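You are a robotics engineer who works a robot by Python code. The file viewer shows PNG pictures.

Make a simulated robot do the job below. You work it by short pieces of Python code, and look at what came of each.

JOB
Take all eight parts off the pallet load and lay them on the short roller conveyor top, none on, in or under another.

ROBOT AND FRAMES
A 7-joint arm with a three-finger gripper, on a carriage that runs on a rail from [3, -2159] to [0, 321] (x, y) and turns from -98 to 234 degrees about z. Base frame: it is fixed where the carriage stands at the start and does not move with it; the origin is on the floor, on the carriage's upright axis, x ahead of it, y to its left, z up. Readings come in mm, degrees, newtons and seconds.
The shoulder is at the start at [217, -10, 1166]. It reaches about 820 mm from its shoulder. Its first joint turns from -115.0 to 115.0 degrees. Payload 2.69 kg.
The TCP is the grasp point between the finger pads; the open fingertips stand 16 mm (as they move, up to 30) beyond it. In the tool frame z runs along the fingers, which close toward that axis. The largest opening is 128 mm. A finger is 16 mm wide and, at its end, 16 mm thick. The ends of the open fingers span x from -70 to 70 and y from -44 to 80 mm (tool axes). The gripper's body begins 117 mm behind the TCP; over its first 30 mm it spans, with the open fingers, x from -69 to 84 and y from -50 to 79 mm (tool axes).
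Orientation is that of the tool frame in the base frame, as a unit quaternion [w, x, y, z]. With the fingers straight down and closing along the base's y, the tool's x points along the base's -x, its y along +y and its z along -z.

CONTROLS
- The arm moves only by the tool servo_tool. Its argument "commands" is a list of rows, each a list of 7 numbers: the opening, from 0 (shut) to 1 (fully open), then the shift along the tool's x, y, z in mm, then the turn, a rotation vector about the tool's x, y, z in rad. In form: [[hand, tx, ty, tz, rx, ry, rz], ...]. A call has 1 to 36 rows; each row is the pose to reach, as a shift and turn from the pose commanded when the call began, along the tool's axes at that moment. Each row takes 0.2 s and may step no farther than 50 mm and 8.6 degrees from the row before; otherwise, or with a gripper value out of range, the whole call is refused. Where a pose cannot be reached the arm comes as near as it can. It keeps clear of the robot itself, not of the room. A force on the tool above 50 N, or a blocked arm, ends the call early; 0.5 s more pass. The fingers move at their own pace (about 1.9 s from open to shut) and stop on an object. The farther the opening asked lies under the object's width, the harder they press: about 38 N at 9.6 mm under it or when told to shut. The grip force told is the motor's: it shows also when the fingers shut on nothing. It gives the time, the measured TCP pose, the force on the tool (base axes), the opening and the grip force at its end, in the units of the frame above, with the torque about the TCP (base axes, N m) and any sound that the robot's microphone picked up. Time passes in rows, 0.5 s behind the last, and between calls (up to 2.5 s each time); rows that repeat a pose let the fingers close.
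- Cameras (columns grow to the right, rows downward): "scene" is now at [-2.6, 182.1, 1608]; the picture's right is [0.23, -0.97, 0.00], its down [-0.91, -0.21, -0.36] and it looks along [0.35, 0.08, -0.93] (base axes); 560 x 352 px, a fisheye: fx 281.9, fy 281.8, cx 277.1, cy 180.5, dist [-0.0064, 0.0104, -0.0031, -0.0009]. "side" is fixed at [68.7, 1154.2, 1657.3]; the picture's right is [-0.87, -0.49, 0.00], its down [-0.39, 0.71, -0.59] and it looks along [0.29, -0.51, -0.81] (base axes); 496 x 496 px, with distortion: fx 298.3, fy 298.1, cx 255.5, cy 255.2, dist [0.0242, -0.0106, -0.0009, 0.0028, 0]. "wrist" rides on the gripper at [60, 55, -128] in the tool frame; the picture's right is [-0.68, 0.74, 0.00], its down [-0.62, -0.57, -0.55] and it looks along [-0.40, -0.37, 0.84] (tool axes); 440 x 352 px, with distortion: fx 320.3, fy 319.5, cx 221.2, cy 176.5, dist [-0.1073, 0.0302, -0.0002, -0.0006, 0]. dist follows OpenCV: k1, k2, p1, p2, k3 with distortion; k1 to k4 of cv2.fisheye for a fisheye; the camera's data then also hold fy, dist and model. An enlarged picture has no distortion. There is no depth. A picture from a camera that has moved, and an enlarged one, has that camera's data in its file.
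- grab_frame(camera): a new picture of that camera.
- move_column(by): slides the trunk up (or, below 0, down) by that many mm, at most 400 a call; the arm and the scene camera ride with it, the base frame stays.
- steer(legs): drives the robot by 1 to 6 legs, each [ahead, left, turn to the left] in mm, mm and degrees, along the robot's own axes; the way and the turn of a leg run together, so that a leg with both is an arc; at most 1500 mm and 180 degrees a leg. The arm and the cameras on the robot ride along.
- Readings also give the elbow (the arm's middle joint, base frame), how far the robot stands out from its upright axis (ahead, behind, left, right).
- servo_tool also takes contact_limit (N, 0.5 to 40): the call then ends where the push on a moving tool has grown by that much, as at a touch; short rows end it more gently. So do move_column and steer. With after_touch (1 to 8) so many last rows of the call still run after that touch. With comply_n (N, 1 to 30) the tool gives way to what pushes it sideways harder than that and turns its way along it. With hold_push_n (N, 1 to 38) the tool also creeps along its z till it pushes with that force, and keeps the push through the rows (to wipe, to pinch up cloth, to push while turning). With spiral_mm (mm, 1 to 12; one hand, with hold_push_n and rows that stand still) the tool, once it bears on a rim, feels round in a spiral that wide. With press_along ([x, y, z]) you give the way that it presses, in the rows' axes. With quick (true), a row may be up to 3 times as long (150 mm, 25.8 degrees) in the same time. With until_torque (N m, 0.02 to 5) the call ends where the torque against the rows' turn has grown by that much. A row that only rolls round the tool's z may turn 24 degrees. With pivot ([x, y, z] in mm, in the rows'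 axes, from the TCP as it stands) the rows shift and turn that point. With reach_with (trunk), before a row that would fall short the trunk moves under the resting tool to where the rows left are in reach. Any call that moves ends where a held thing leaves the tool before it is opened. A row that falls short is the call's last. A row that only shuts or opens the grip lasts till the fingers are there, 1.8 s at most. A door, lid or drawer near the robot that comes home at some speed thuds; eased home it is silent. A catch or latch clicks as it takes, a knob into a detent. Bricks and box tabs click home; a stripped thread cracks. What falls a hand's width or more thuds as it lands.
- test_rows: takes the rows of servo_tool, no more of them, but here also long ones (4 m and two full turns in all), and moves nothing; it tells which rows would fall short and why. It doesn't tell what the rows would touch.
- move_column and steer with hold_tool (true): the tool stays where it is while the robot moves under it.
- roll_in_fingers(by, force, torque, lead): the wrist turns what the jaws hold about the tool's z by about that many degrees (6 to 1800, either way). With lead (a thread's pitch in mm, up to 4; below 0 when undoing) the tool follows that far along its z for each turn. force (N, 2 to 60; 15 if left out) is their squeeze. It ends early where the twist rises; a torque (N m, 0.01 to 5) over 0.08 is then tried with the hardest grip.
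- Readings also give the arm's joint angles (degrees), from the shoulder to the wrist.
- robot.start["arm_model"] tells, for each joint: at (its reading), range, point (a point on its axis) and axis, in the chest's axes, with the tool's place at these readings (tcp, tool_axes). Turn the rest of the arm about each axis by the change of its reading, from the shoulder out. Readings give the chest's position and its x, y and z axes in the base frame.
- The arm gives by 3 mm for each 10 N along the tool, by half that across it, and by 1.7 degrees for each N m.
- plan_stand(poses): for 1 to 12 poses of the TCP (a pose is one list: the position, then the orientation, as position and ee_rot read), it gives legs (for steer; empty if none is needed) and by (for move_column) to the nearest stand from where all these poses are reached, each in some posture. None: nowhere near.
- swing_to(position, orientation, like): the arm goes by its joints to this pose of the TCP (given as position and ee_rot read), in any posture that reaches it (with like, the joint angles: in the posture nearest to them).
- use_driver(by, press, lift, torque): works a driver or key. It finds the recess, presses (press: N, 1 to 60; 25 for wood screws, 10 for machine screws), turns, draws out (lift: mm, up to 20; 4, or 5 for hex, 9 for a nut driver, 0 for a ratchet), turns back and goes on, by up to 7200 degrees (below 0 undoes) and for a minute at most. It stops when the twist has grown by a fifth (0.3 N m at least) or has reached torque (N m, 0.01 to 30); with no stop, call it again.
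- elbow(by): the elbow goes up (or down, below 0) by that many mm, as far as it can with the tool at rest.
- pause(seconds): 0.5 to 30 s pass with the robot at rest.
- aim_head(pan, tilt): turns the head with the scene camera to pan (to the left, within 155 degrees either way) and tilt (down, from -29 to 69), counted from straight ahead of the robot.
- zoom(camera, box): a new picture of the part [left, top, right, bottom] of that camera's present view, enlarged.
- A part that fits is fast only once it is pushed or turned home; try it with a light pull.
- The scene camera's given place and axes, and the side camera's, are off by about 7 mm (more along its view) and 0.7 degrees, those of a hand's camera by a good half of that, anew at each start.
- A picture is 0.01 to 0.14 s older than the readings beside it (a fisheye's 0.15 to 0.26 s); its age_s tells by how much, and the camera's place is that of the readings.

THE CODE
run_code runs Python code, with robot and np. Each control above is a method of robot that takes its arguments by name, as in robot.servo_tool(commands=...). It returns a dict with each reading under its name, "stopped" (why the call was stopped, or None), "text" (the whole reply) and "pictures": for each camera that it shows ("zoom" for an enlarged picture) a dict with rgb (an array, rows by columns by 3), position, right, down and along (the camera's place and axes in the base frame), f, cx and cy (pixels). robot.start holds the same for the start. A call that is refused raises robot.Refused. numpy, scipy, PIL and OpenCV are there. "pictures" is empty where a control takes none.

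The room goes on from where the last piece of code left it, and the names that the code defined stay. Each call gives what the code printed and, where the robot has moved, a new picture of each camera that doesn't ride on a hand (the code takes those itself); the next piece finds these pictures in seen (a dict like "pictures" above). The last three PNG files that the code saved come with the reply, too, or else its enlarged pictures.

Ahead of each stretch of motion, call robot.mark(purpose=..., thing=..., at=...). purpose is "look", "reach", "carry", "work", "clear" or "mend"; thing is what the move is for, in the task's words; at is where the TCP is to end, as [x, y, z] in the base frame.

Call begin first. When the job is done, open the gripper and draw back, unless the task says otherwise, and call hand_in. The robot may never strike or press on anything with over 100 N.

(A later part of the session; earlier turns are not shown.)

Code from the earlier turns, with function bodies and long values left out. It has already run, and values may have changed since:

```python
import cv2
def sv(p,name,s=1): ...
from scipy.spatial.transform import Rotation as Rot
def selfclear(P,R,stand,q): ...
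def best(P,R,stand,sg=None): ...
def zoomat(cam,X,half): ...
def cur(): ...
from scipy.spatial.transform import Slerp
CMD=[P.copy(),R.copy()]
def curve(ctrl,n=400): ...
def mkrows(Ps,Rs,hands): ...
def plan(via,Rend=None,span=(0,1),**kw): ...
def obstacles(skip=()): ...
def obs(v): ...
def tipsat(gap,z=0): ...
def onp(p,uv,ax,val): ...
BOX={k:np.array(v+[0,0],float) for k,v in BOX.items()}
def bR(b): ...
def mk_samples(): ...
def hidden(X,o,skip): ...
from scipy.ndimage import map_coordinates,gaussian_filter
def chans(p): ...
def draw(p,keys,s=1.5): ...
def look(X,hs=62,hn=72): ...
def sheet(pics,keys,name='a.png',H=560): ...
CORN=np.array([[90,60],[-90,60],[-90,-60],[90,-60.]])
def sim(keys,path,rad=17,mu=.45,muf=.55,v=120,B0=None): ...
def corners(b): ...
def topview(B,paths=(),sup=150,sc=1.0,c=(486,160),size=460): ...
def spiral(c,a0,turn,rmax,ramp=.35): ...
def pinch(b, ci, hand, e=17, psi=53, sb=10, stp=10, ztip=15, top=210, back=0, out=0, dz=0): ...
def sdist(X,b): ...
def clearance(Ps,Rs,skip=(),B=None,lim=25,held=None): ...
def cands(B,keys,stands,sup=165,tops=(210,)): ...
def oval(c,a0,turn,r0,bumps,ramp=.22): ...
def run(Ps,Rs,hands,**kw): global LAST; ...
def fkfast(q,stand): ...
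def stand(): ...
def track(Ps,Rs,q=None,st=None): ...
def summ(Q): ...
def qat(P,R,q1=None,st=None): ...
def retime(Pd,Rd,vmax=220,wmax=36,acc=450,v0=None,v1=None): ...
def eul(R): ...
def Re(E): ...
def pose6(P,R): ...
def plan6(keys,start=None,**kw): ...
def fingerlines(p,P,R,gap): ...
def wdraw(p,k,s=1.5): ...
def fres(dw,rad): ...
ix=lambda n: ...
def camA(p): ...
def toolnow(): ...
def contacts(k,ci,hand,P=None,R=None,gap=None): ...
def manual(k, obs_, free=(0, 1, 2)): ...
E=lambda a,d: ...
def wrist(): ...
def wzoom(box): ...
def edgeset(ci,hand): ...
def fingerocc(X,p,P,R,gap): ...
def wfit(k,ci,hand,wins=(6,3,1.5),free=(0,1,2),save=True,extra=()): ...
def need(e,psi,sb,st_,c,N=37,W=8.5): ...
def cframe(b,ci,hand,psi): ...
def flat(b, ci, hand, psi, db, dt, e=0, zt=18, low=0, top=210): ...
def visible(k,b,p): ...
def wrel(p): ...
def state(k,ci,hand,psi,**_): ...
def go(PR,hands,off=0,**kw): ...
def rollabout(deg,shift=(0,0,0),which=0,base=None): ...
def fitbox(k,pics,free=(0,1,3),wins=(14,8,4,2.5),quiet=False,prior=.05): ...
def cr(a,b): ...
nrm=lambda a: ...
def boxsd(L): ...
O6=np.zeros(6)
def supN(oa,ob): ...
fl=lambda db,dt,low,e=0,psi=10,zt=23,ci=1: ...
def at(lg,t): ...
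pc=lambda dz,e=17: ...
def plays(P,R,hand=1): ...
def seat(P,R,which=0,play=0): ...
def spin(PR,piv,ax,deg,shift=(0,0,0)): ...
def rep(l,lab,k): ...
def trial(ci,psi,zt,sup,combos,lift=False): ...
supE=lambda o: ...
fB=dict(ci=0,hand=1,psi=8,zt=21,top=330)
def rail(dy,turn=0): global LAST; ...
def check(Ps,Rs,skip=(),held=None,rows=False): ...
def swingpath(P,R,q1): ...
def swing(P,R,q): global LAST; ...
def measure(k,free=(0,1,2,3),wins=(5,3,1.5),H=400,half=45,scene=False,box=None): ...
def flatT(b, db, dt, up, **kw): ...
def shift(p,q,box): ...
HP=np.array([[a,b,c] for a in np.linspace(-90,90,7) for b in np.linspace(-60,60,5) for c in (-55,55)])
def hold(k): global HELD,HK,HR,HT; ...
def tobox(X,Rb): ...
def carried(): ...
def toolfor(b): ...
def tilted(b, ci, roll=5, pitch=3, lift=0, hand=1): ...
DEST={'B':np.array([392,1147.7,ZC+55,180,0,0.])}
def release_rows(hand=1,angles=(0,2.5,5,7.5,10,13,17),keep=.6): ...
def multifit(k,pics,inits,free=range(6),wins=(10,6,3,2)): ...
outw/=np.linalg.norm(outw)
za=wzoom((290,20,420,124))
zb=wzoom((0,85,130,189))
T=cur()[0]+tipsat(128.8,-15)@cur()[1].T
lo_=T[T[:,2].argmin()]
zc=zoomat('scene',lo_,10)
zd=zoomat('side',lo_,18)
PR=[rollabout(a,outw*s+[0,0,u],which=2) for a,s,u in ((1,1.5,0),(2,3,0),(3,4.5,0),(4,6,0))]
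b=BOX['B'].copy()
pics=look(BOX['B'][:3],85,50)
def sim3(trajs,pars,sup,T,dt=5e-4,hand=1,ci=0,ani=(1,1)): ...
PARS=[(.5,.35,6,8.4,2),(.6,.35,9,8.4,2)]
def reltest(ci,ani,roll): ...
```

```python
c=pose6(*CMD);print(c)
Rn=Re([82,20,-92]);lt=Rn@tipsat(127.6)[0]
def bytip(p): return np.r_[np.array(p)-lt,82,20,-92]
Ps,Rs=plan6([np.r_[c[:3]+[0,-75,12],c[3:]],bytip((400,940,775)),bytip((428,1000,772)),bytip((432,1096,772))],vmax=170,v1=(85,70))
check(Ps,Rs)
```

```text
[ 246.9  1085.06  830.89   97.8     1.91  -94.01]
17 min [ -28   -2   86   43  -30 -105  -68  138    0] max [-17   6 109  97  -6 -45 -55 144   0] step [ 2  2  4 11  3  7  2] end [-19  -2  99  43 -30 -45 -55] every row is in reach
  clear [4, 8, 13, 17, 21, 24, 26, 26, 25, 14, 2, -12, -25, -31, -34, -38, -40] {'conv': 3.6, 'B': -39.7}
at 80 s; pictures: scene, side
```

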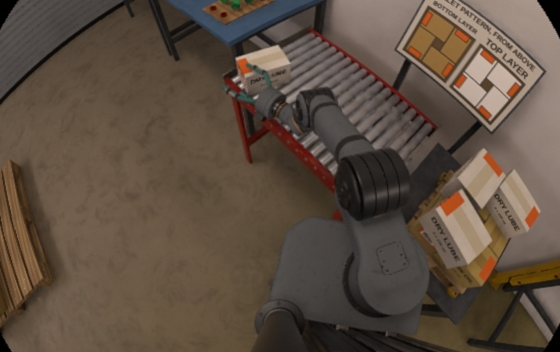

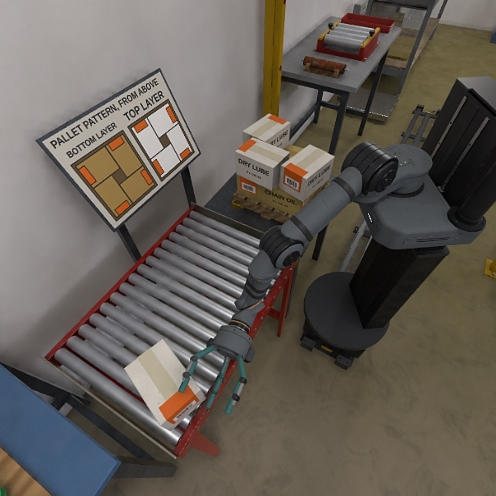

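```python
Ps,Rs=plan6([np.r_[c[:3]+[0,-75,12],c[3:]],bytip((395,940,775)),bytip((420,1000,772)),bytip((428,1094,772))],vmax=170,v1=(85,70))
robot.mark(purpose='mend',thing='first part on the conveyor, lying askew',at=Ps[-1].tolist())
r=run(Ps,Rs,1.)
pics=look([380,1150,796],85,50)
multifit('B',pics,[np.r_[380+dx,1160+dy,796.5,180+a,0,0] for a in (-6,0) for dy in (-8,4) for dx in (-8,8)],free=(0,1,3));sheet(pics,'B',H=300)
```

```text
t 84.4 P [428.5, 1101.6, 846.5] off [ 1.7 -2.1  1.6] [-0.4  0.2 -0.2] F [1.3, -2.7, 0.7] T [-0.15, -0.13, -0.02] gap 128.1 0.4 q [-19  -2  98  47 -28 -46 -56] cz 1187
B [ 375.8 1157.5  796.5  174.7    0.     0. ] n 443 med 0.3
at 84 s; pictures: scene, side, a.png
```

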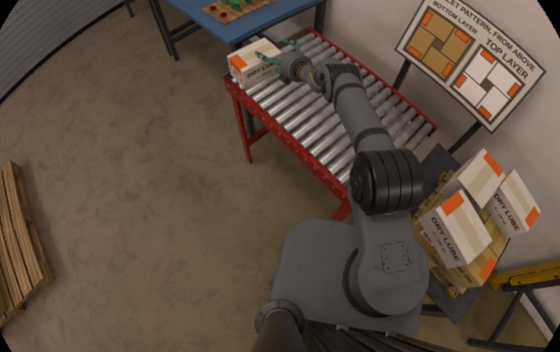

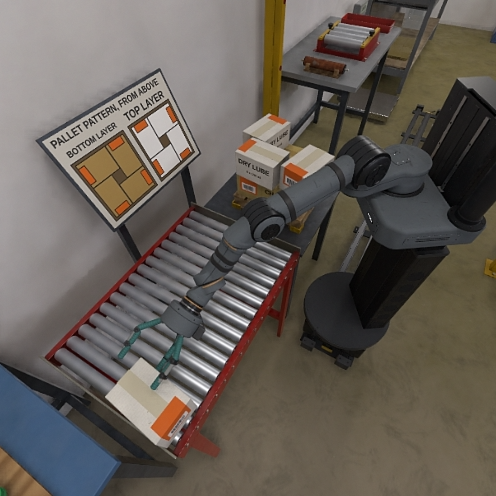

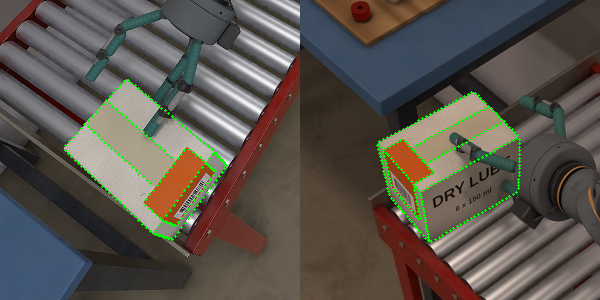

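```python
pics=look([486,190,900],70,80)
for k in 'ACD':fitbox(k,pics,wins=(5,3,2))
fA=dict(ci=1,hand=1,psi=15,zt=10,top=330)
t0=pose6(*flatT(BOX['A'],-16,3,11,**fA));print(t0)
def homeward(t0,first=None,via=((520,640,1080,72,5,-110),(500,230,1075,68,3,-112)),back=(15,-75,165),near=(0,-65,10)):
    c=pose6(*CMD);first=np.r_[c[:3]+([-5,-50,60] if first is None else first),c[3:]]
    return plan6([first,*via,np.r_[t0[:3]+back,t0[3]-6,t0[4:]],np.r_[t0[:3]+near,t0[3:]],t0],vmax=245,acc=600,wmax=40,v1=(20,90))
Ps,Rs=homeward(t0);ok=check(Ps,Rs)
sv(np.zeros((8,8,3),np.uint8),'a.png')
```

```text
A [361.8 227.4 904.7  76.6   0.    0. ] n 376 med 0.49
C [607.2  99.8 904.7 -99.9   0.    0. ] n 349 med 0.66
D [540.4 262.6 904.7  -5.6   0.    0. ] n 394 med 0.65
[ 240.7   146.67  922.71   91.56    0.   -111.21]
31 min [ -19   -2   53   54 -119 -158  -92   62    0] max [ 98  24  95 142 -13 -50 -32 144   0] step [ 7  6  8 17 11 11 11] end [  86   24   92   74 -119 -130  -61] every row is in reach
  clear [2, 28, 66, 106, 127, 148, 167, 184, 153, 122, 98, 84, 81, 82, 73, 48, 39, 35, 35, 36, 43, 44, 42, 46, 51, 56, 58, 45, 21, 9, 8] {'A': 8.0, 'B': 2.2}
at 84 s; pictures: scene, side, a.png
```

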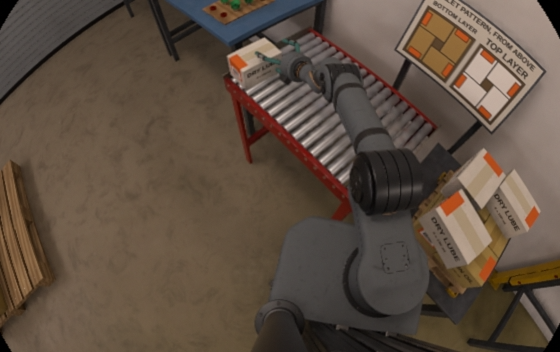

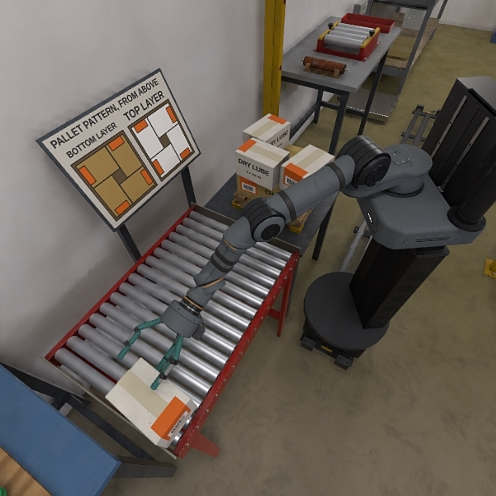

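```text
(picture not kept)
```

```python
robot.mark(purpose='reach',thing='near part of the top layer',at=(t0[:3]+[35,0,0]).tolist())
r=run(Ps,Rs,1.)
if not r['stopped'] and np.linalg.norm(cur()[0]-CMD[0])<4:
    g,Rg=CMD[0].copy(),CMD[1].copy()
    r=run([g+[a,-a*.08,0] for a in (4,12,21,29,34,35)],[Rg]*6,1.)
    def meas2(k,inits,free=(0,1,3),H=300,half=45):
        b=np.array(inits[0]);wz=wzoom((0,0,400,320));pics=look(b[:3],half,half+10);multifit(k,pics,inits,free=free)
        b=BOX[k].copy();fitbox(k,[wz],free=(0,1,2),wins=(5,3,1.5),prior=.04);BW[k]=BOX[k].copy();BOX[k]=b;sheet([wz]+pics,k,H=H)
    BW={}
    meas2('A',[[372,225+dy,904.7,a,0,0] for a in (85,89) for dy in (-4,4)]);fA.update(psi=2,zt=22);state('A',**fA);print(corners(BOX['A'])[1])
```

```text
t 91.0 P [239.4, 146.8, 924.7] off [-1.3  0.1  2. ] [-0.2  0.4 -0.2] F [-0.5, -0.4, 0.3] T [-0.04, -0.01, -0.03] gap 128.1 0.1 q [  87   22   91   76 -120 -128  -62] cz 1187
t 92.3 P [274.0, 142.3, 926.2] off [-1.7 -1.6  3.5] [-0.5  0.8 -0.2] F [-2.6, 0.5, -0.1] T [-0.06, 0.22, -0.04] gap 128.1 0.2 q [  87   18   92   71 -111 -134  -55] cz 1187
A [375.1 232.3 904.7  84.2   0.    0. ] n 436 med 0.37
A [375.6 233.5 905.6  84.2   0.    0. ] n 24 med 0.11
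low/top (inside, play, zt) [ -7.4 -16.9   8.9] [13.6 14.  11.9] e 0.5 dpsi 5.2
[306.28 148.81]
at 92 s; pictures: scene, side, a.png
```

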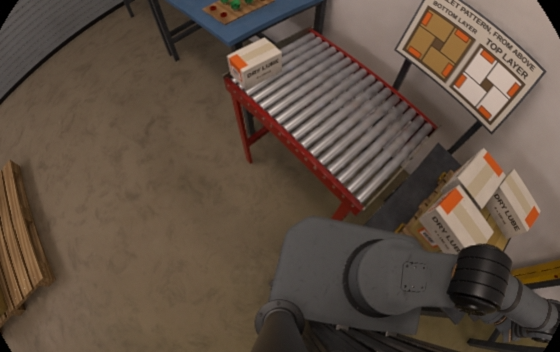

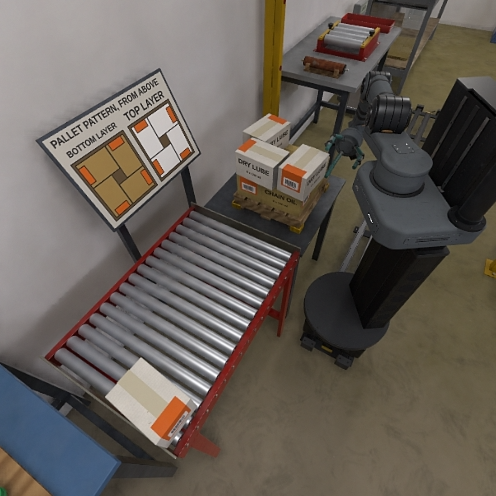

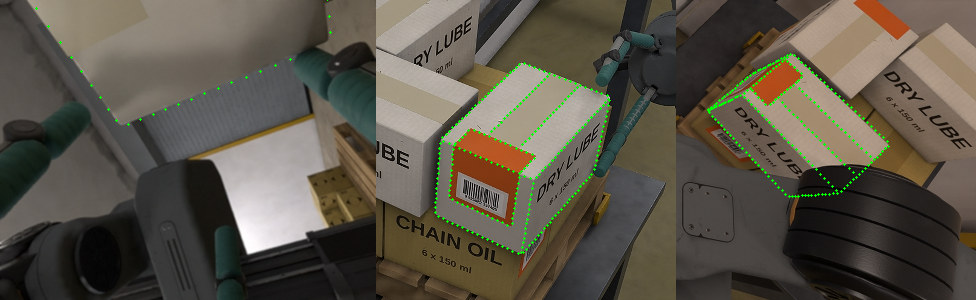

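```python
def enter(k,f,dt=10,db=8,u=-8,b=None):
    b=BW[k] if b is None else b;P,R=flatT(b,-12,dt,4,**f)
    lead=[((CMD[0]+P)/2,Slerp([0,1],Rot.from_matrix([CMD[1],R]))(.5).as_matrix()),(P,R)] if np.linalg.norm(P-CMD[0])>5 else []
    r=go(lead+[flatT(b,a,dt,v,**f) for a,v in ((-12,0),(-11.5,u/2),(-11,u))],1.)
    if r['stopped'] or not 6<r['force'][2]<30:print('press not as expected');return False
    u+=np.clip((r['force'][2]-15.5)/2,-4,3)
    r=go([flatT(b,a,dt+d,u,**f) for a,d in ((-8,0),(-2,.7),(db-3,1.5),(db,1.5))],1.)
    b0=BOX[k].copy();BOX[k]=b.copy();wz=wzoom((0,0,400,320));fitbox(k,[wz],free=(0,1,2),wins=(4,2,1.5),prior=.04);state(k,**f);sheet([wz],k,H=260);BW[k]=BOX[k].copy();BOX[k]=b0
    return True
fA.update(psi=4);enter('A',fA,dt=11,db=8)
```

```text
t 93.6 P [269.9, 157.5, 910.7] off [-1.7  0.3  5. ] [ 0.3  0.  -0.3] F [1.2, -0.5, 6.7] T [0.13, -0.23, -0.02] gap 128.1 0.1 q [  86   21   94   74 -114 -127  -60] cz 1187
t 94.7 P [278.4, 157.0, 902.9] off [-2.9  0.1  7.2] [ 0.5 -1.2 -0. ] F [-0.4, -2.5, 17.6] T [0.27, -0.67, -0.16] gap 128.1 0.3 q [  86   20   97   70 -112 -130  -67] cz 1187
A [374.7 236.1 904.5  84.2   0.    0. ] n 23 med 0.14
low/top (inside, play, zt) [ 7.5  1.5 20. ] [ 9.4 -2.8 18.7] e -0.6 dpsi -0.0
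at 95 s; pictures: scene, side, a.png
```

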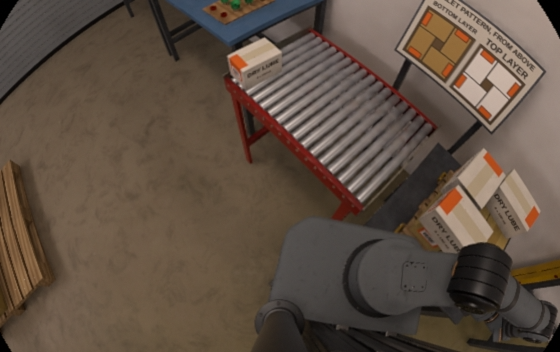

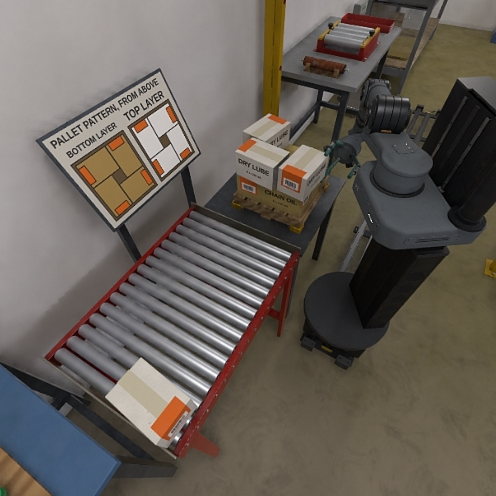

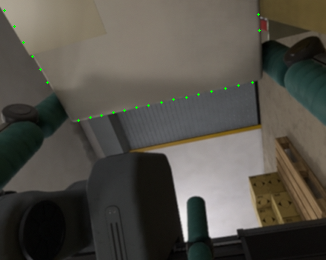

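```python
def squeeze(k,f,name,dest,lift=(0,0,14)):
    P,R=cur();C,hz,inw,Z=cframe(BW[k],f['ci'],f['hand'],f['psi']);T=P+tipsat(128,-10)@R.T;dz=C[2]-(T[:,2].min()+T[:,2].max())/2
    BOX[k]=BW[k]-[0,0,dz,0,0,0];hold(k);global HR,HT,HELD
    Rg=CMD[1].copy();g=P+[0,0,dz];DEST[k]=np.array(dest,float)
    robot.mark(purpose='carry',thing=name,at=toolfor(DEST[k])[0].tolist());L=np.array(lift,float)
    r=run([(CMD[0]+g)/2,g,g+.15*L,g+.55*L,g+L],[Rg]*5,0.8);carried()
    return r['force'][2]<-6 and r['finger_gap']>124.5
ZC=741.5
def rollfor(ci,hand=1):
    C,f,inw,Z=cframe(O6,ci,hand,0);return np.degrees(np.arcsin(19/(2*abs(C@inw)-8)))
ok=squeeze('A',fA,'near part of the top layer',[500,959,ZC+55,90,0,0],lift=(-3,0,14))
tg=pose6(*toolfor(tilted(DEST['A'],1,rollfor(1),0,lift=14)));c=pose6(*CMD);print(ok,tg)
Ps,Rs=plan6([(262,140,1095,84,1,c[5]),(470,280,1070,68,2,c[5]),(490,650,1060,78,2,c[5]),np.r_[tg[:3]+[0,-10,110],tg[3:]],tg],vmax=230,acc=400,v1=(25,80))
ok=check(Ps,Rs,'A',HELD) and ok
```

```text
t 96.9 P [274.2, 155.4, 922.4] off [-1.2 -1.6  3.4] [-0.5  1.1 -0.1] F [0.2, -0.1, -8.6] T [-0.65, 0.8, 0.0] gap 126.1 38.0 q [  85   22   91   76 -115 -127  -68] cz 1187
True [ 423.79  870.56  835.24   93.81   -1.23 -109.4 ]
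27 min [  -6   13   57   68 -115 -127 -103   26    0] max [  84   32  109  138  -31 -100  -67  144    0] step [ 6  2  9 11  6  5  5] end [  -6   13  109   68  -31 -109  -71] every row is in reach
  clear [16, 15, 10, 10, 39, 55, 59, 46, 36, 33, 31, 30, 42, 56, 63, 56, 49, 52, 69, 94, 124, 101, 66, 51, 32, 16, 8] {'conv': 8.4, 'D': 9.6, 'E': 16.7, 'F': 15.5}
at 97 s; pictures: scene, side
```

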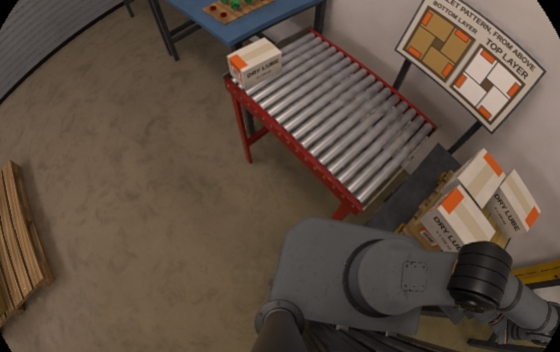

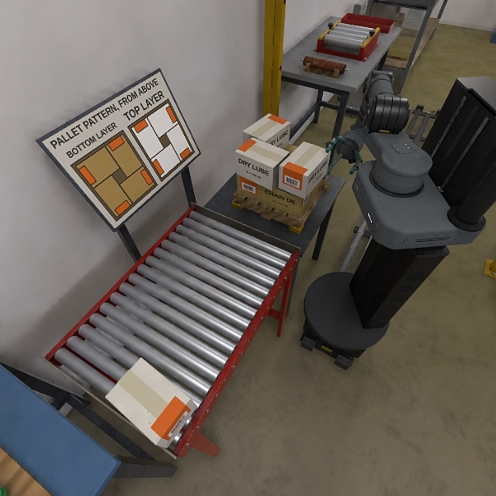

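```python
def remeasure(k,H=None):
    carried();b=BOX[k].copy();dist=np.linalg.norm(b[:3]-[69,1154,1657]);pics=look(b[:3],int(55000/dist),48);fitbox(k,pics,free=range(6),wins=(6,3,2));print('  vs carried',(BOX[k]-b).round(1))
    sheet(pics,k,H=H or 240);hold(k)
r=run(Ps,Rs,.8);remeasure('A')
```

```text
t 103.5 P [423.8, 867.2, 835.0] off [ 0.  -3.4 -0.2] [-0.6  0.4 -0.2] F [-0.4, 0.0, -8.2] T [-0.76, 0.72, 0.0] gap 126.1 38.2 q [  -5   13  108   70  -31 -110  -72] cz 1187
A [511.1 955.  820.1  89.5   0.1   9.5] n 447 med 0.56
  vs carried [ 0.8 -0.3  1.9 -0.3  0.6 -0.6]
at 103 s; pictures: scene, side, a.png
```

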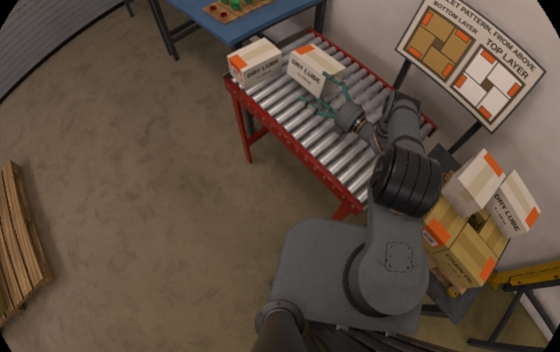

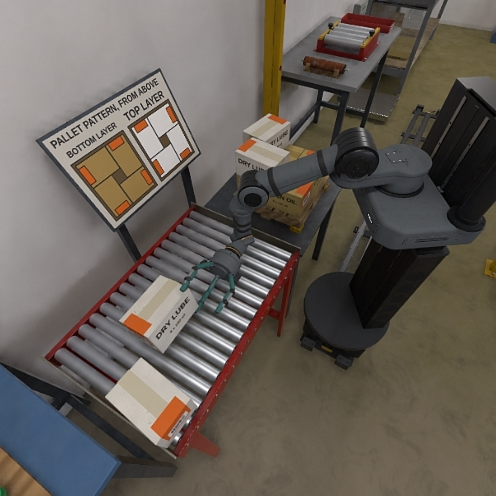

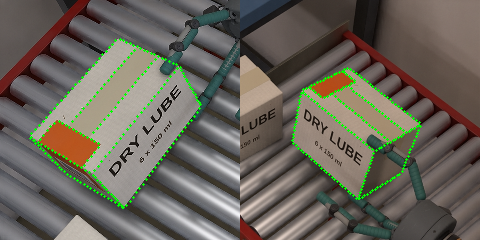

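```python
def lower(k):
    b=BOX[k];gap_=(b[:3]+HP@bR(b).T)[:,2].min()-ZC;g,Rg=CMD[0].copy(),CMD[1].copy();dy=np.clip(DEST[k][1]-(b[:3]-55*bR(b)[:,2])[1],-5,5)
    zs=[-(gap_-5)*.6,-(gap_-5)]+[-(gap_-5)-3*i for i in range(1,5)]
    r=run([g+[0,dy*min(1,.6+.4*i),z] for i,z in enumerate(zs)],[Rg]*6,.8,contact_limit=3);carried();b=BOX[k]
    print('  lowest %.1f finger %.1f'%((b[:3]+HP@bR(b).T)[:,2].min(),(cur()[0]+tipsat(127)@cur()[1].T)[:,2].min()-8));return r
def release(k,f,name,a1=5,a2=21,H=260):
    hd=f['hand'];s1=rollabout(-a1*hd);PR=[tuple(CMD)]+([rollabout(-a1*hd*.55),s1] if a1 else [])+[rollabout(a*hd,which=2,base=s1) for a in np.linspace(0,a2,8)[1:]]
    robot.mark(purpose='clear',thing=name,at=PR[-1][0].tolist());r=go(PR,1.)
    d=DEST[k];dist=np.linalg.norm(d[:3]-[69,1154,1657]);pics=look(d[:3],int(62000/dist),52)
    multifit(k,pics,[d+[0,dy,0,a,0,0] for a in (-9,0,7) for dy in (-14,0,14)],free=(0,1,3));sheet(pics,k,H=H);return r
r=lower('A')
if r['force'][2]>-7:release('A',fA,'near part of the top layer')
```

```text
STOP stopped in row 6: the force on the tool changed by as much as was asked; the commanded pose now lies on the row's line, as far along as the tool got
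t 105.2 P [423.8, 872.7, 820.2] off [0. 0. 0.] [0. 0. 0.] F [0.0, -0.2, -5.7] T [-0.84, 0.6, -0.01] gap 126.1 37.7 q [  -5   12  112   63  -31 -108  -71] cz 1187 stopped in row 6: the force on the tool changed by as much as was asked; the commanded pose now lies on the row's line, as far along as the tool got
  lowest 741.3 finger 744.8
t 108.3 P [399.4, 870.5, 835.8] off [-0.6 -0.5 -1. ] [ 0.6  0.3 -0.1] F [-0.2, -0.4, 0.0] T [0.02, -0.02, -0.03] gap 128.0 0.0 q [  -7   12  108   75  -28 -113  -59] cz 1187
A [491.7 946.1 796.5  77.3   0.    0. ] n 431 med 0.29
at 108 s; pictures: scene, side, a.png
```

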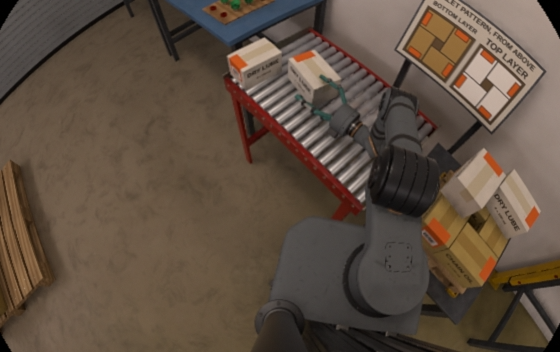

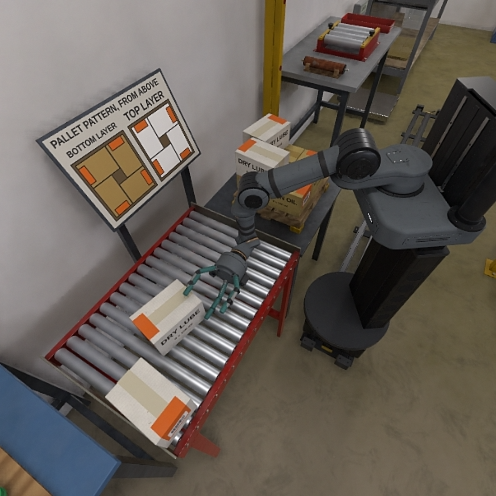

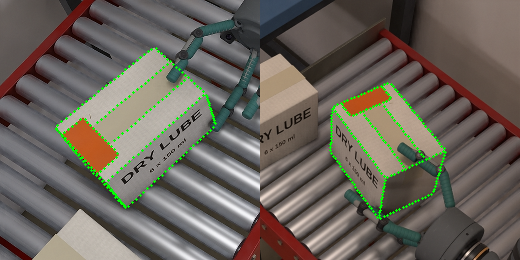

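```python
g,Rg=CMD[0].copy(),CMD[1].copy();state('A',**fA)
robot.mark(purpose='mend',thing='second part on the conveyor, lying askew',at=(g+[30,0,4]).tolist())
r=run([g+[a,0,4] for a in (4,14,24,30)],[Rg]*4,1.)
pics=look(BOX['A'][:3],62,52);multifit('A',pics,[[503,955+dy,796.5,a,0,0] for a in (83,88) for dy in (-8,0,8)],free=(0,1,3))
pics=look([560,200,900],60,70)
for k in 'CD':fitbox(k,pics,wins=(5,3,2))
fD=dict(ci=1,hand=1,psi=3,zt=22,top=330);P,R=flatT(BOX['D'],7,9,-2.5,**fD);print(pose6(P,R),clearance([P],[R]))
for st in ((316,34.8,1187),(316,10,1187),(316,34.8,1280),(200,34.8,1187),(100,34.8,1187),(0,34.8,1187)):
    s,q=best(P,R,st,1);print(st,int(s),q.round(),round(selfclear(P,R,st,q)))
sv(np.zeros((8,8,3),np.uint8),'a.png')
```

```text
low/top (inside, play, zt) [-10.5 -30.4  14.9] [47.5 15.3 25.2] e -1.1 dpsi 12.3
t 109.6 P [427.0, 871.8, 840.4] off [-3.   0.8 -0.4] [0.6 0.6 0.3] F [-2.0, 0.2, 0.5] T [-0.04, 0.18, -0.01] gap 128.0 0.1 q [  -4   12  108   69  -31 -109  -55] cz 1187
A [505.7 956.9 796.5  86.1   0.    0. ] n 407 med 0.32
C [607.2  99.5 904.7 -99.9   0.    0. ] n 355 med 0.58
D [541.  262.6 904.7  -5.7   0.    0. ] n 382 med 0.63
[ 464.79  358.91  903.59   -2.73    0.   -119.08] {'D': -2.3, 'E': 1.2}
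(316, 34.8, 1187) 8 [  70. -121.  105.  125.  125. -111.  -33.] 16
(316, 10, 1187) 4 [ -60.  125.  103.  124.    8. -160.  -89.] 9
(316, 34.8, 1280) 13 [   0.  119.  125.  103.  -44. -119. -126.] 28
(200, 34.8, 1187) 26 [  40. -103.  100.  121.  129. -100.  -48.] 54
(100, 34.8, 1187) 33 [  30.  -90.   94.  109.  131. -105.  -63.] 103
(0, 34.8, 1187) 44 [ -80.   71.   93.   97.   88. -119.  -72.] 144
at 110 s; pictures: scene, side, a.png
```

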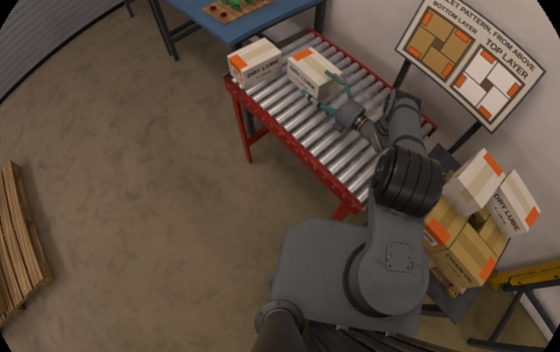

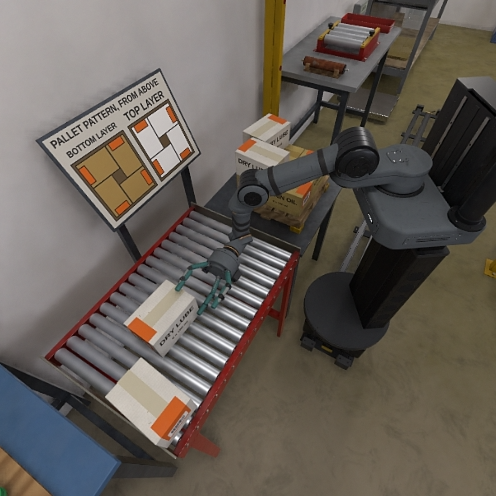

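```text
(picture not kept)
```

```python
t0=pose6(*flatT(BOX['D'],-48,-28,8,**fD));t0[1]+=296;c=pose6(*CMD)
Ps,Rs=plan6([np.r_[c[:3]+[-12,-45,25],c[3:]],(430,740,950,70,0,-100),t0],vmax=200,acc=600,wmax=40)
robot.mark(purpose='reach',thing='left part of the top layer',at=P.tolist())
if check(Ps,Rs):
    r=run(Ps,Rs,1.);rail(-296)
    Ps,Rs=plan6([pose6(*flatT(BOX['D'],-15,6,6,**fD))],vmax=90,acc=300);r=run(Ps,Rs,1.)
    meas2('D',[BOX['D']],H=260);BOX['D'],b=BW['D'],BOX['D'];state('D',**fD);BOX['D']=b;print(corners(b)[1])
```

```text
16 min [ -79   12   89   74  -32 -158  -79  107    0] max [  -3   87  106  126   90 -110  -47  144    0] step [16 15  5 14 14  9  9] end [ -76   63   89   98   90 -116  -66] every row is in reach
  clear [1, 19, 48, 71, 88, 99, 103, 104, 105, 104, 104, 102, 100, 98, 96, 95] {'conv': 16.0, 'A': 1.0}
t 113.9 P [465.9, 699.8, 917.0] off [-1.1 -0.6 -3.1] [0.6 0.2 0. ] F [-1.4, -0.1, 0.4] T [0.03, 0.01, 0.03] gap 128.0 0.1 q [ -81   68   90   96   87 -114  -69] cz 1187
rail None t 116.3 [  17.5   34.8 1186.1] [467.0, 401.0, 917.1] F [0.5, 0.2, -0.1] gap 128.0 0.0
t 118.2 P [464.0, 371.7, 914.9] off [-1.4  0.8 -3.6] [0.5 0.1 0.2] F [0.0, -0.6, -0.6] T [0.01, 0.0, -0.03] gap 128.0 0.1 q [ -83   74   90   99   86 -119  -63] cz 1186
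D [541.5 262.3 904.7  -6.1   0.    0. ] n 404 med 0.43
D [540.8 262.8 905.1  -6.1   0.    0. ] n 22 med 0.06
low/top (inside, play, zt) [-15.5  -5.   20.1] [ 6.6  1.8 20.5] e 0.1 dpsi 0.6
[458.47 331.61]
at 118 s; pictures: scene, side, a.png
```

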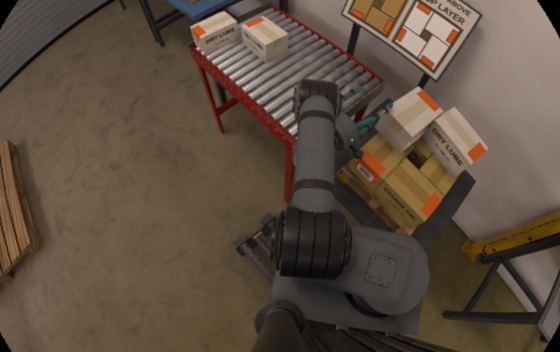

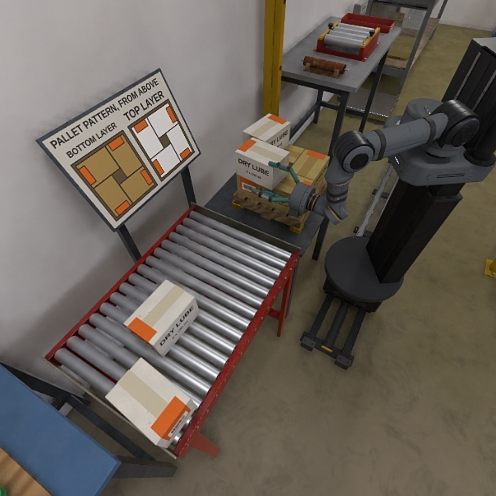

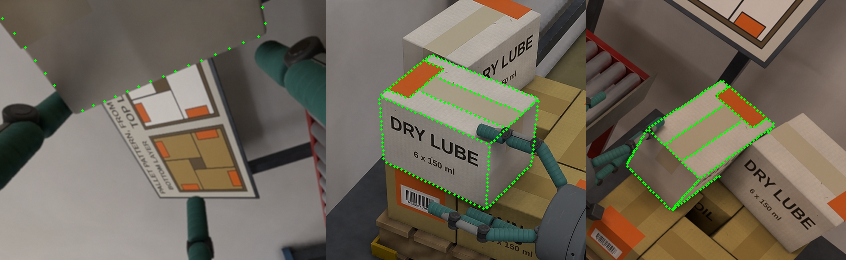

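```python
def enter(k,f,dt=9.5,db=7,u=-8):
    b=BW[k];off=cur()[0]-CMD[0];P,R=flatT(b,-12,dt,2,**f)
    lead=[((cur()[0]+P)/2,Slerp([0,1],Rot.from_matrix([CMD[1],R]))(.5).as_matrix())] if np.linalg.norm(P-cur()[0])>8 else []
    r=go(lead+[(P,R)]+[flatT(b,a,dt,v,**f) for a,v in ((-12,-.5),(-11.5,u/2),(-11,u))],1.,off)
    if r['stopped'] or not 5<r['force'][2]<30:print('press not as expected');return False
    u+=np.clip((r['force'][2]-15.5)/2,-4,3)
    r=go([flatT(b,a,dt+d,u,**f) for a,d in ((-8,0),(-2,.7),(db-3,1.5),(db,1.5))],1.,off)
    b0=BOX[k].copy();BOX[k]=b.copy();wz=wzoom((0,0,400,320));fitbox(k,[wz],free=(0,1,2),wins=(4,2,1.5),prior=.04);state(k,**f);sheet([wz],k,'b.png',H=220);BW[k]=BOX[k].copy()
    P,R=cur();C,hz,inw,Z=cframe(BOX[k],f['ci'],f['hand'],f['psi']);T=P+tipsat(128,-10)@R.T-C;T=T[np.argsort(T[:,2])];BOX[k]=b0
    return T[0]@inw>3.5 and T[2]@inw>5.5 and np.linalg.norm(BW[k][:3]-b[:3])<5
fD['psi']=3.5
ok=enter('D',fD) and squeeze('D',fD,'left part of the top layer',[345,959,ZC+55,90,0,0],lift=(0,4,16))
tg=pose6(*toolfor(tilted(DEST['D'],1,rollfor(1),0,lift=60)));tg[1]-=298;c=pose6(*CMD);print(ok,tg)
Ps,Rs=plan6([(455,420,950,0,0,c[5]),(400,560,940,50,0,c[5]+3),tg],vmax=200,acc=400,wmax=33)
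ok=ok and check(Ps,Rs,'D',HELD)
print(clearance([Ps[-1]+[0,y,0] for y in range(0,300,20)],[Rs[-1]]*15,'D',held=HELD,lim=40))
```

```text
t 119.4 P [465.2, 367.8, 909.5] off [-1.6  0.7  1.3] [ 0.1 -0.3  0.1] F [2.4, -2.6, 14.0] T [-0.56, -0.1, 0.06] gap 128.0 0.1 q [ -82   75   92   98   86 -120  -63] cz 1186
t 120.6 P [466.1, 364.0, 904.6] off [-0.2  6.2  2.7] [ 0.3 -0.5  0.5] F [1.1, 5.2, 14.3] T [0.0, 0.07, 0.11] gap 128.2 0.7 q [ -81   74   93   98   86 -122  -67] cz 1187
D [541.9 263.5 906.   -6.1   0.    0. ] n 17 med 0.31
low/top (inside, play, zt) [ 2.2  2.2 22.4] [ 6.9 -3.4 21.4] e -0.5 dpsi 0.4
Traceback (most recent call last):
  File "code90", line 13, in <module>
    tg=pose6(*toolfor(tilted(DEST['D'],1,rollfor(1),0,lift=60)));tg[1]-=298;c=pose6(*CMD);print(ok,tg)
                             ~~~~^^^^^
KeyError: 'D'
at 121 s; pictures: scene, side, b.png
```

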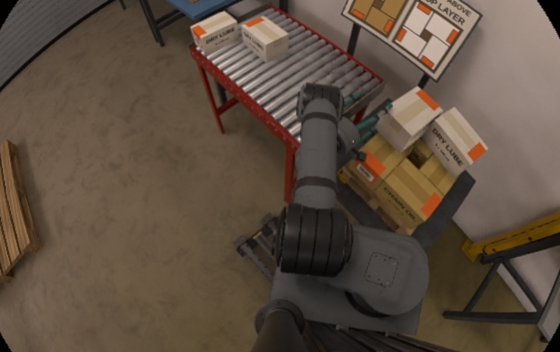

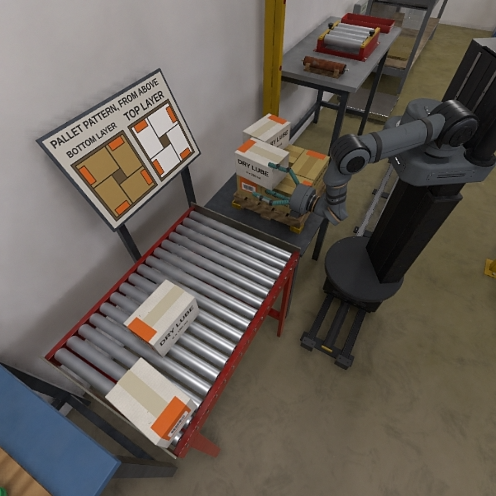

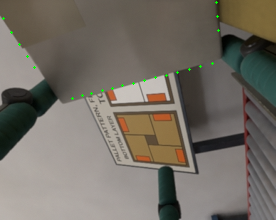

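```python
T=cur()[0]+tipsat(128,-25)@cur()[1].T;lo_=T[T[:,2].argmin()]
za=wzoom((280,0,430,120));zd=zoomat('side',lo_,18)
pics=look(BOX['D'][:3],45,55);b=BOX['D'].copy();fitbox('D',pics,free=range(6),wins=(5,3,2));BOX['D']=b
sv(np.hstack([np.clip(za['rgb']*1.6,0,255).astype(np.uint8),cv2.resize(zd['rgb'],(352,za['rgb'].shape[0]))]),'a.png')
```

```text
D [540.9 264.  905.5  -5.9  -1.9  -0.2] n 410 med 0.25
at 121 s; pictures: a.png
```

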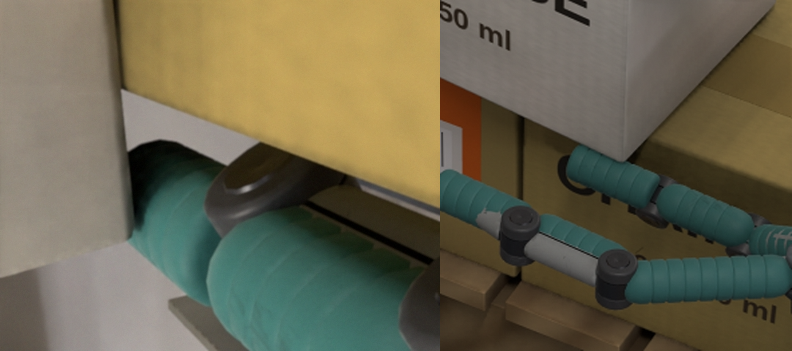

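```python
g,Rg=CMD[0].copy(),CMD[1].copy()
r=run([g+[0,0,-2],g+[0,0,-4]],[Rg]*2,1.)
def depth(k,f,H=220):
    b=BOX[k].copy();pics=look(b[:3],45,55);fitbox(k,pics,free=range(6),wins=(5,3,2));wz=wzoom((0,0,400,320));fitbox(k,[wz],free=(0,1,2),wins=(4,2,1.5),prior=.04);state(k,**f);sheet([wz],k,'b.png',H=H);BW[k]=BOX[k].copy();BOX[k]=b
depth('D',fD)
```

```text
t 121.3 P [464.7, 365.0, 902.1] off [-1.6  7.2  4.2] [ 0.  -0.7  0.8] F [1.7, 5.3, 19.8] T [-0.38, 0.08, 0.18] gap 128.2 0.7 q [ -80   74   93   98   86 -123  -68] cz 1187
D [541.1 264.9 905.4  -5.4  -2.4  -0.3] n 400 med 0.25
D [543.4 266.5 905.3  -5.4  -2.4  -0.3] n 20 med 0.07
low/top (inside, play, zt) [ 0.7  0.6 20.5] [10.1 -2.1 19.8] e -0.4 dpsi 0.0
at 121 s; pictures: scene, side, b.png
```

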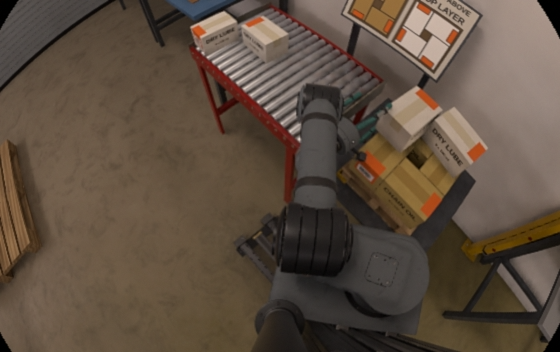

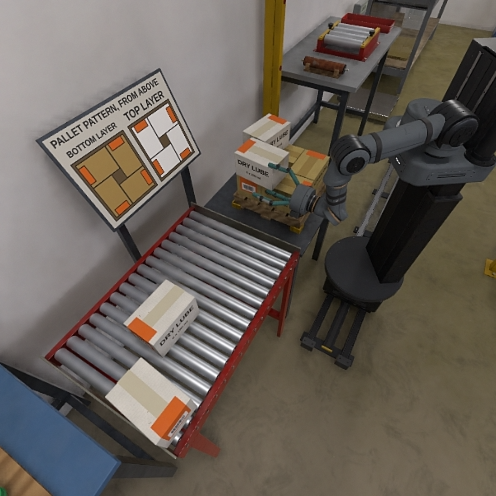

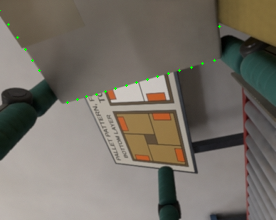

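```python
ok=squeeze('D',fD,'left part of the top layer',[345,959,ZC+55,90,0,0],lift=(0,4,16))
depth('D',fD);BOX['D']=BW['D'].copy();hold('D')
tg=pose6(*toolfor(tilted(DEST['D'],1,rollfor(1),0,lift=60)));tg[1]-=298;c=pose6(*CMD);print(ok,tg)
Ps,Rs=plan6([(455,430,960,0,0,c[5]),(400,560,940,50,0,c[5]+3),tg],vmax=200,acc=400,wmax=33)
ok=ok and check(Ps,Rs,'D',HELD)
print(clearance([Ps[-1]+[0,y,0] for y in range(0,300,20)],[Rs[-1]]*15,'D',held=HELD,lim=40))
```

```text
STOP stopped in row 5: the held thing left the tool; the commanded pose is now the measured one
t 122.8 P [463.0, 370.4, 915.4] off [0. 0. 0.] [0. 0. 0.] F [0.1, 0.0, 0.7] T [0.0, 0.05, -0.03] gap 102.6 0.1 q [ -81   73   90  101   87 -120  -69] cz 1187 stopped in row 5: the held thing left the tool; the commanded pose is now the measured one
D [538.9 267.9 910.3  -5.5  -0.5  -0.1] n 387 med 0.39
D [538.9 264.9 907.4  -5.5  -0.5  -0.1] n 8 med 0.16
low/top (inside, play, zt) [-10.4 -19.5  30. ] [-5.2 -3.9 30.9] e 0.5 dpsi -0.6
False [ 260.47  575.45  891.54   92.9     0.03 -107.33]
{'A': 34.7, 'E': 19.0}
at 123 s; pictures: scene, side, b.png
```

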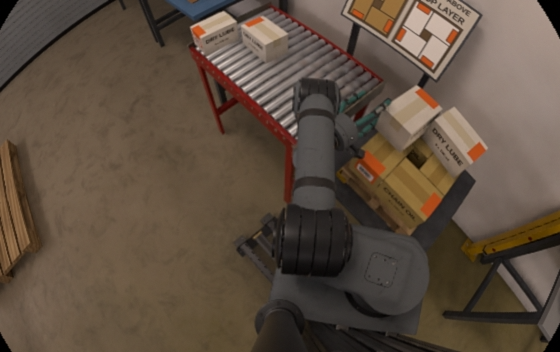

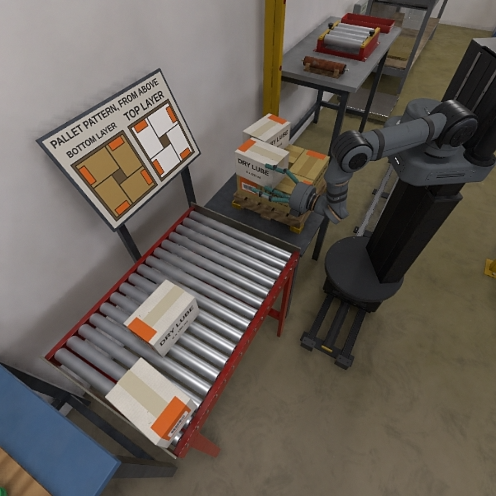

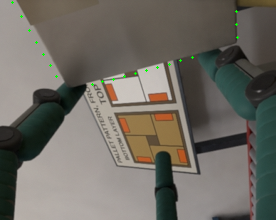

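```python
BOX['D']=np.array([541,262,904.7,-5.5,0,0]);pics=look(BOX['D'][:3],45,55);fitbox('D',pics,wins=(7,4,2));print(corners(BOX['D'])[1])
robot.mark(purpose='mend',thing='left part of the top layer',at=flatT(BOX['D'],7,9,-2,**fD)[0].tolist())
P,R=flatT(BOX['D'],-14,7,4,**fD)
r=go([(CMD[0]+[0,5,3],CMD[1]),flatT(BOX['D'],-19,-6,8,**fD),flatT(BOX['D'],-17,0,7,**fD),(P,R)],1.)
meas2('D',[BOX['D']],H=220);BOX['D'],b=BW['D'],BOX['D'];state('D',**fD);BOX['D']=b;print(corners(b)[1])
pics=look([430,280,800],50,60);fitbox('E',pics[:1],wins=(4,2))
```

```text
D [542.6 261.4 904.7  -5.4   0.    0. ] n 288 med 0.23
[458.65 329.61]
t 124.0 P [467.5, 367.6, 915.5] off [ 1.6 -0.7 -1. ] [-0.1  0.1 -0.1] F [-0.3, 0.1, -0.3] T [-0.01, -0.01, 0.02] gap 127.5 0.1 q [ -82   75   90  100   85 -120  -62] cz 1187
D [542.4 262.5 904.7  -5.7   0.    0. ] n 405 med 0.38
D [543.1 263.3 904.5  -5.7   0.    0. ] n 18 med 0.07
low/top (inside, play, zt) [-10.9  -6.8  22.7] [ 9.8  3.3 23. ] e 0.1 dpsi 0.2
[458.8  331.05]
E [427.2 250.3 794.8 179.8   0.    0. ] n 120 med 0.37
at 124 s; pictures: scene, side, a.png
```

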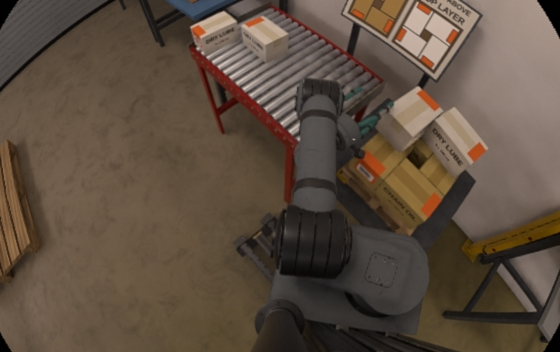

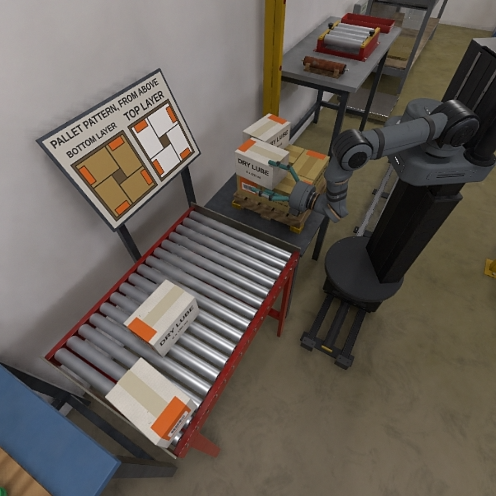

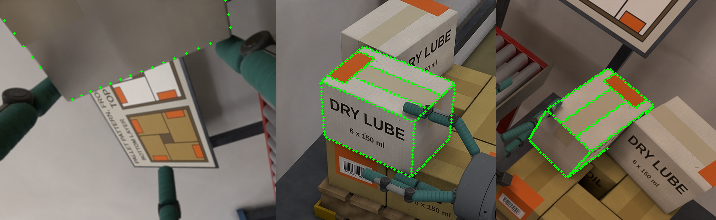

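```python
def press(k,f,dt=10.5,u=-12,Pw=24):
    global EN
    b=BW[k].copy();off=cur()[0]-CMD[0];P,R=flatT(b,-13,dt,2,**f)
    lead=[((cur()[0]+P)/2,Slerp([0,1],Rot.from_matrix([CMD[1],R]))(.5).as_matrix())] if np.linalg.norm(P-cur()[0])>8 else []
    r=go(lead+[(P,R)]+[flatT(b,-13-.12*v,dt-.3*v,v,**f) for v in (-.5,u*.35,u*.7,u)],1.,off)
    EN=dict(b=b,off=off,dt=dt-.3*u,u=u+np.clip((r['force'][2]-Pw)/1.6,-5,3))
    return not r['stopped'] and 10<r['force'][2]<35
def rollin(k,f,db=9):
    e=EN;r=go([flatT(e['b'],a,e['dt']+d,e['u'],**f) for a,d in ((-10,0),(-4,.7),(db-5,1.5),(db,1.5))],1.,e['off'])
    depth(k,f);P,R=cur();C,hz,inw,Z=cframe(BW[k],f['ci'],f['hand'],f['psi']);T=P+tipsat(128,-10)@R.T-C;T=T[np.argsort(T[:,2])]
    return T[0]@inw>5 and T[2]@inw>6
ok=press('D',fD);depth('D',fD);print(EN['u'])
```

```text
t 125.4 P [466.5, 369.5, 908.7] off [1.3 3.3 5.7] [-1.3 -0.8  0.3] F [2.5, 0.3, 18.8] T [-0.9, 0.04, 0.17] gap 128.1 0.8 q [ -82   75   92   98   86 -121  -61] cz 1186
D [541.9 262.7 903.7  -5.5  -0.2  -0.3] n 401 med 0.26
D [544.2 264.9 902.9  -5.5  -0.2  -0.3] n 21 med 0.04
low/top (inside, play, zt) [-12.8  -1.5  21.5] [10.6 -1.9 20.4] e -0.5 dpsi 0.1
-15.25
at 125 s; pictures: scene, side, b.png
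```

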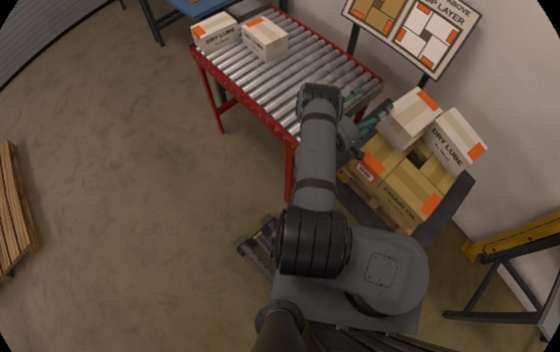

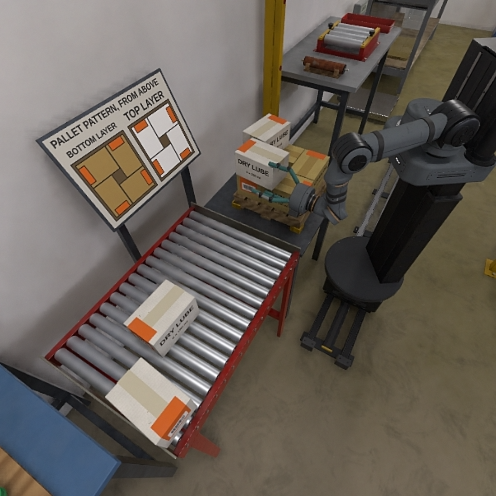

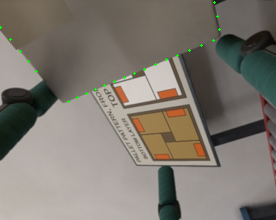

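```python
EN['u']=-16;ok=rollin('D',fD,db=12);print(ok)
```

```text
t 126.7 P [466.1, 359.5, 901.4] off [ 1.4  5.  10.1] [-2.2 -1.   0.4] F [3.2, 2.3, 24.5] T [-1.1, 0.06, 0.06] gap 128.1 1.1 q [ -80   74   94   98   87 -125  -68] cz 1186
D [541.8 262.6 903.   -5.4  -0.2  -0.3] n 411 med 0.27
D [541.6 264.  902.5  -5.4  -0.2  -0.3] n 20 med 0.06
low/top (inside, play, zt) [ 8.8 -0.3 24.3] [ 8.2 -0.9 22.7] e -0.7 dpsi 0.2
True
at 127 s; pictures: scene, side, b.png
```

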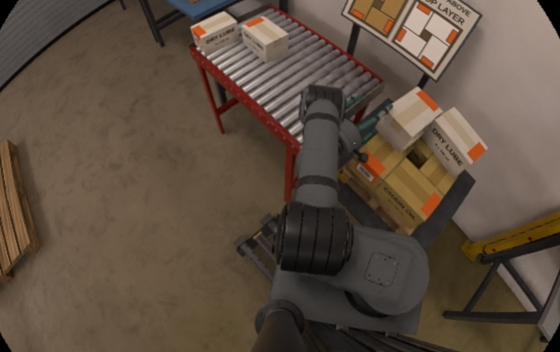

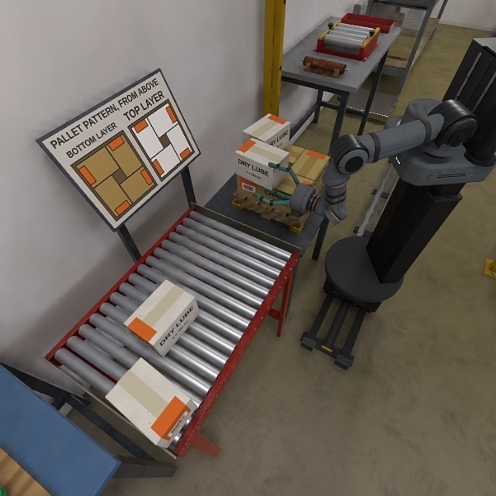

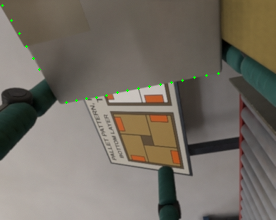

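```python
def squeeze(k,f,name,dest,lift=(0,0,14)):
    P,R=cur();C,hz,inw,Z=cframe(BW[k],f['ci'],f['hand'],f['psi']);T=P+tipsat(128,-10)@R.T;dz=C[2]-(T[:,2].min()+T[:,2].max())/2
    BOX[k]=BW[k]-[0,0,dz,0,0,0];hold(k);e=eul(R);Rg=Re([e[0],0,e[2]]);g=P+[0,0,1.5];DEST[k]=np.array(dest,float)
    robot.mark(purpose='carry',thing=name,at=toolfor(DEST[k])[0].tolist());L=np.array(lift,float)
    r=run([(CMD[0]+g)/2,g,g+.15*L,g+.55*L,g+L],[Slerp([0,1],Rot.from_matrix([CMD[1],Rg]))(.5).as_matrix()]+[Rg]*4,0.8);carried()
    return r['force'][2]<-6 and r['finger_gap']>124.5
ok=squeeze('D',fD,'left part of the top layer',[348,959,ZC+55,90,0,0],lift=(0,4,18))
tg=pose6(*toolfor(tilted(DEST['D'],1,rollfor(1),0,lift=50)));tg[1]-=298;tg[0]-=10;c=pose6(*CMD);print(ok,tg)
Ps,Rs=plan6([(455,430,960,0,0,c[5]),(400,560,940,50,0,c[5]+3),tg],vmax=200,acc=400,wmax=33)
ok=ok and check(Ps,Rs,'D',HELD)
print(clearance([Ps[-1]+[0,y,0] for y in range(0,300,20)],[Rs[-1]]*15,'D',held=HELD,lim=40))
```

```text
t 128.5 P [466.9, 362.3, 919.4] off [ 0.8 -1.2 -1.5] [ 0.2  0.7 -0.1] F [-0.2, 0.1, -7.6] T [0.77, 0.65, -0.02] gap 126.6 37.8 q [ -80   74   88  104   86 -122  -69] cz 1187
True [ 261.43  576.81  870.44   93.5    -1.33 -110.54]
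18 min [ -82   35   83  104  -18 -147  -88  127    0] max [ -32   74  103  114   86 -120  -65  144    0] step [7 7 2 3 9 5 5] end [ -32   35  103  104  -18 -130  -88] every row is in reach
  clear [12, 29, 39, 45, 49, 60, 75, 75, 74, 73, 73, 73, 60, 45, 30, 16, 8, 6] {'C': 14.0, 'E': 5.5, 'H': 18.4}
{'E': 5.5}
at 128 s; pictures: scene, side
```

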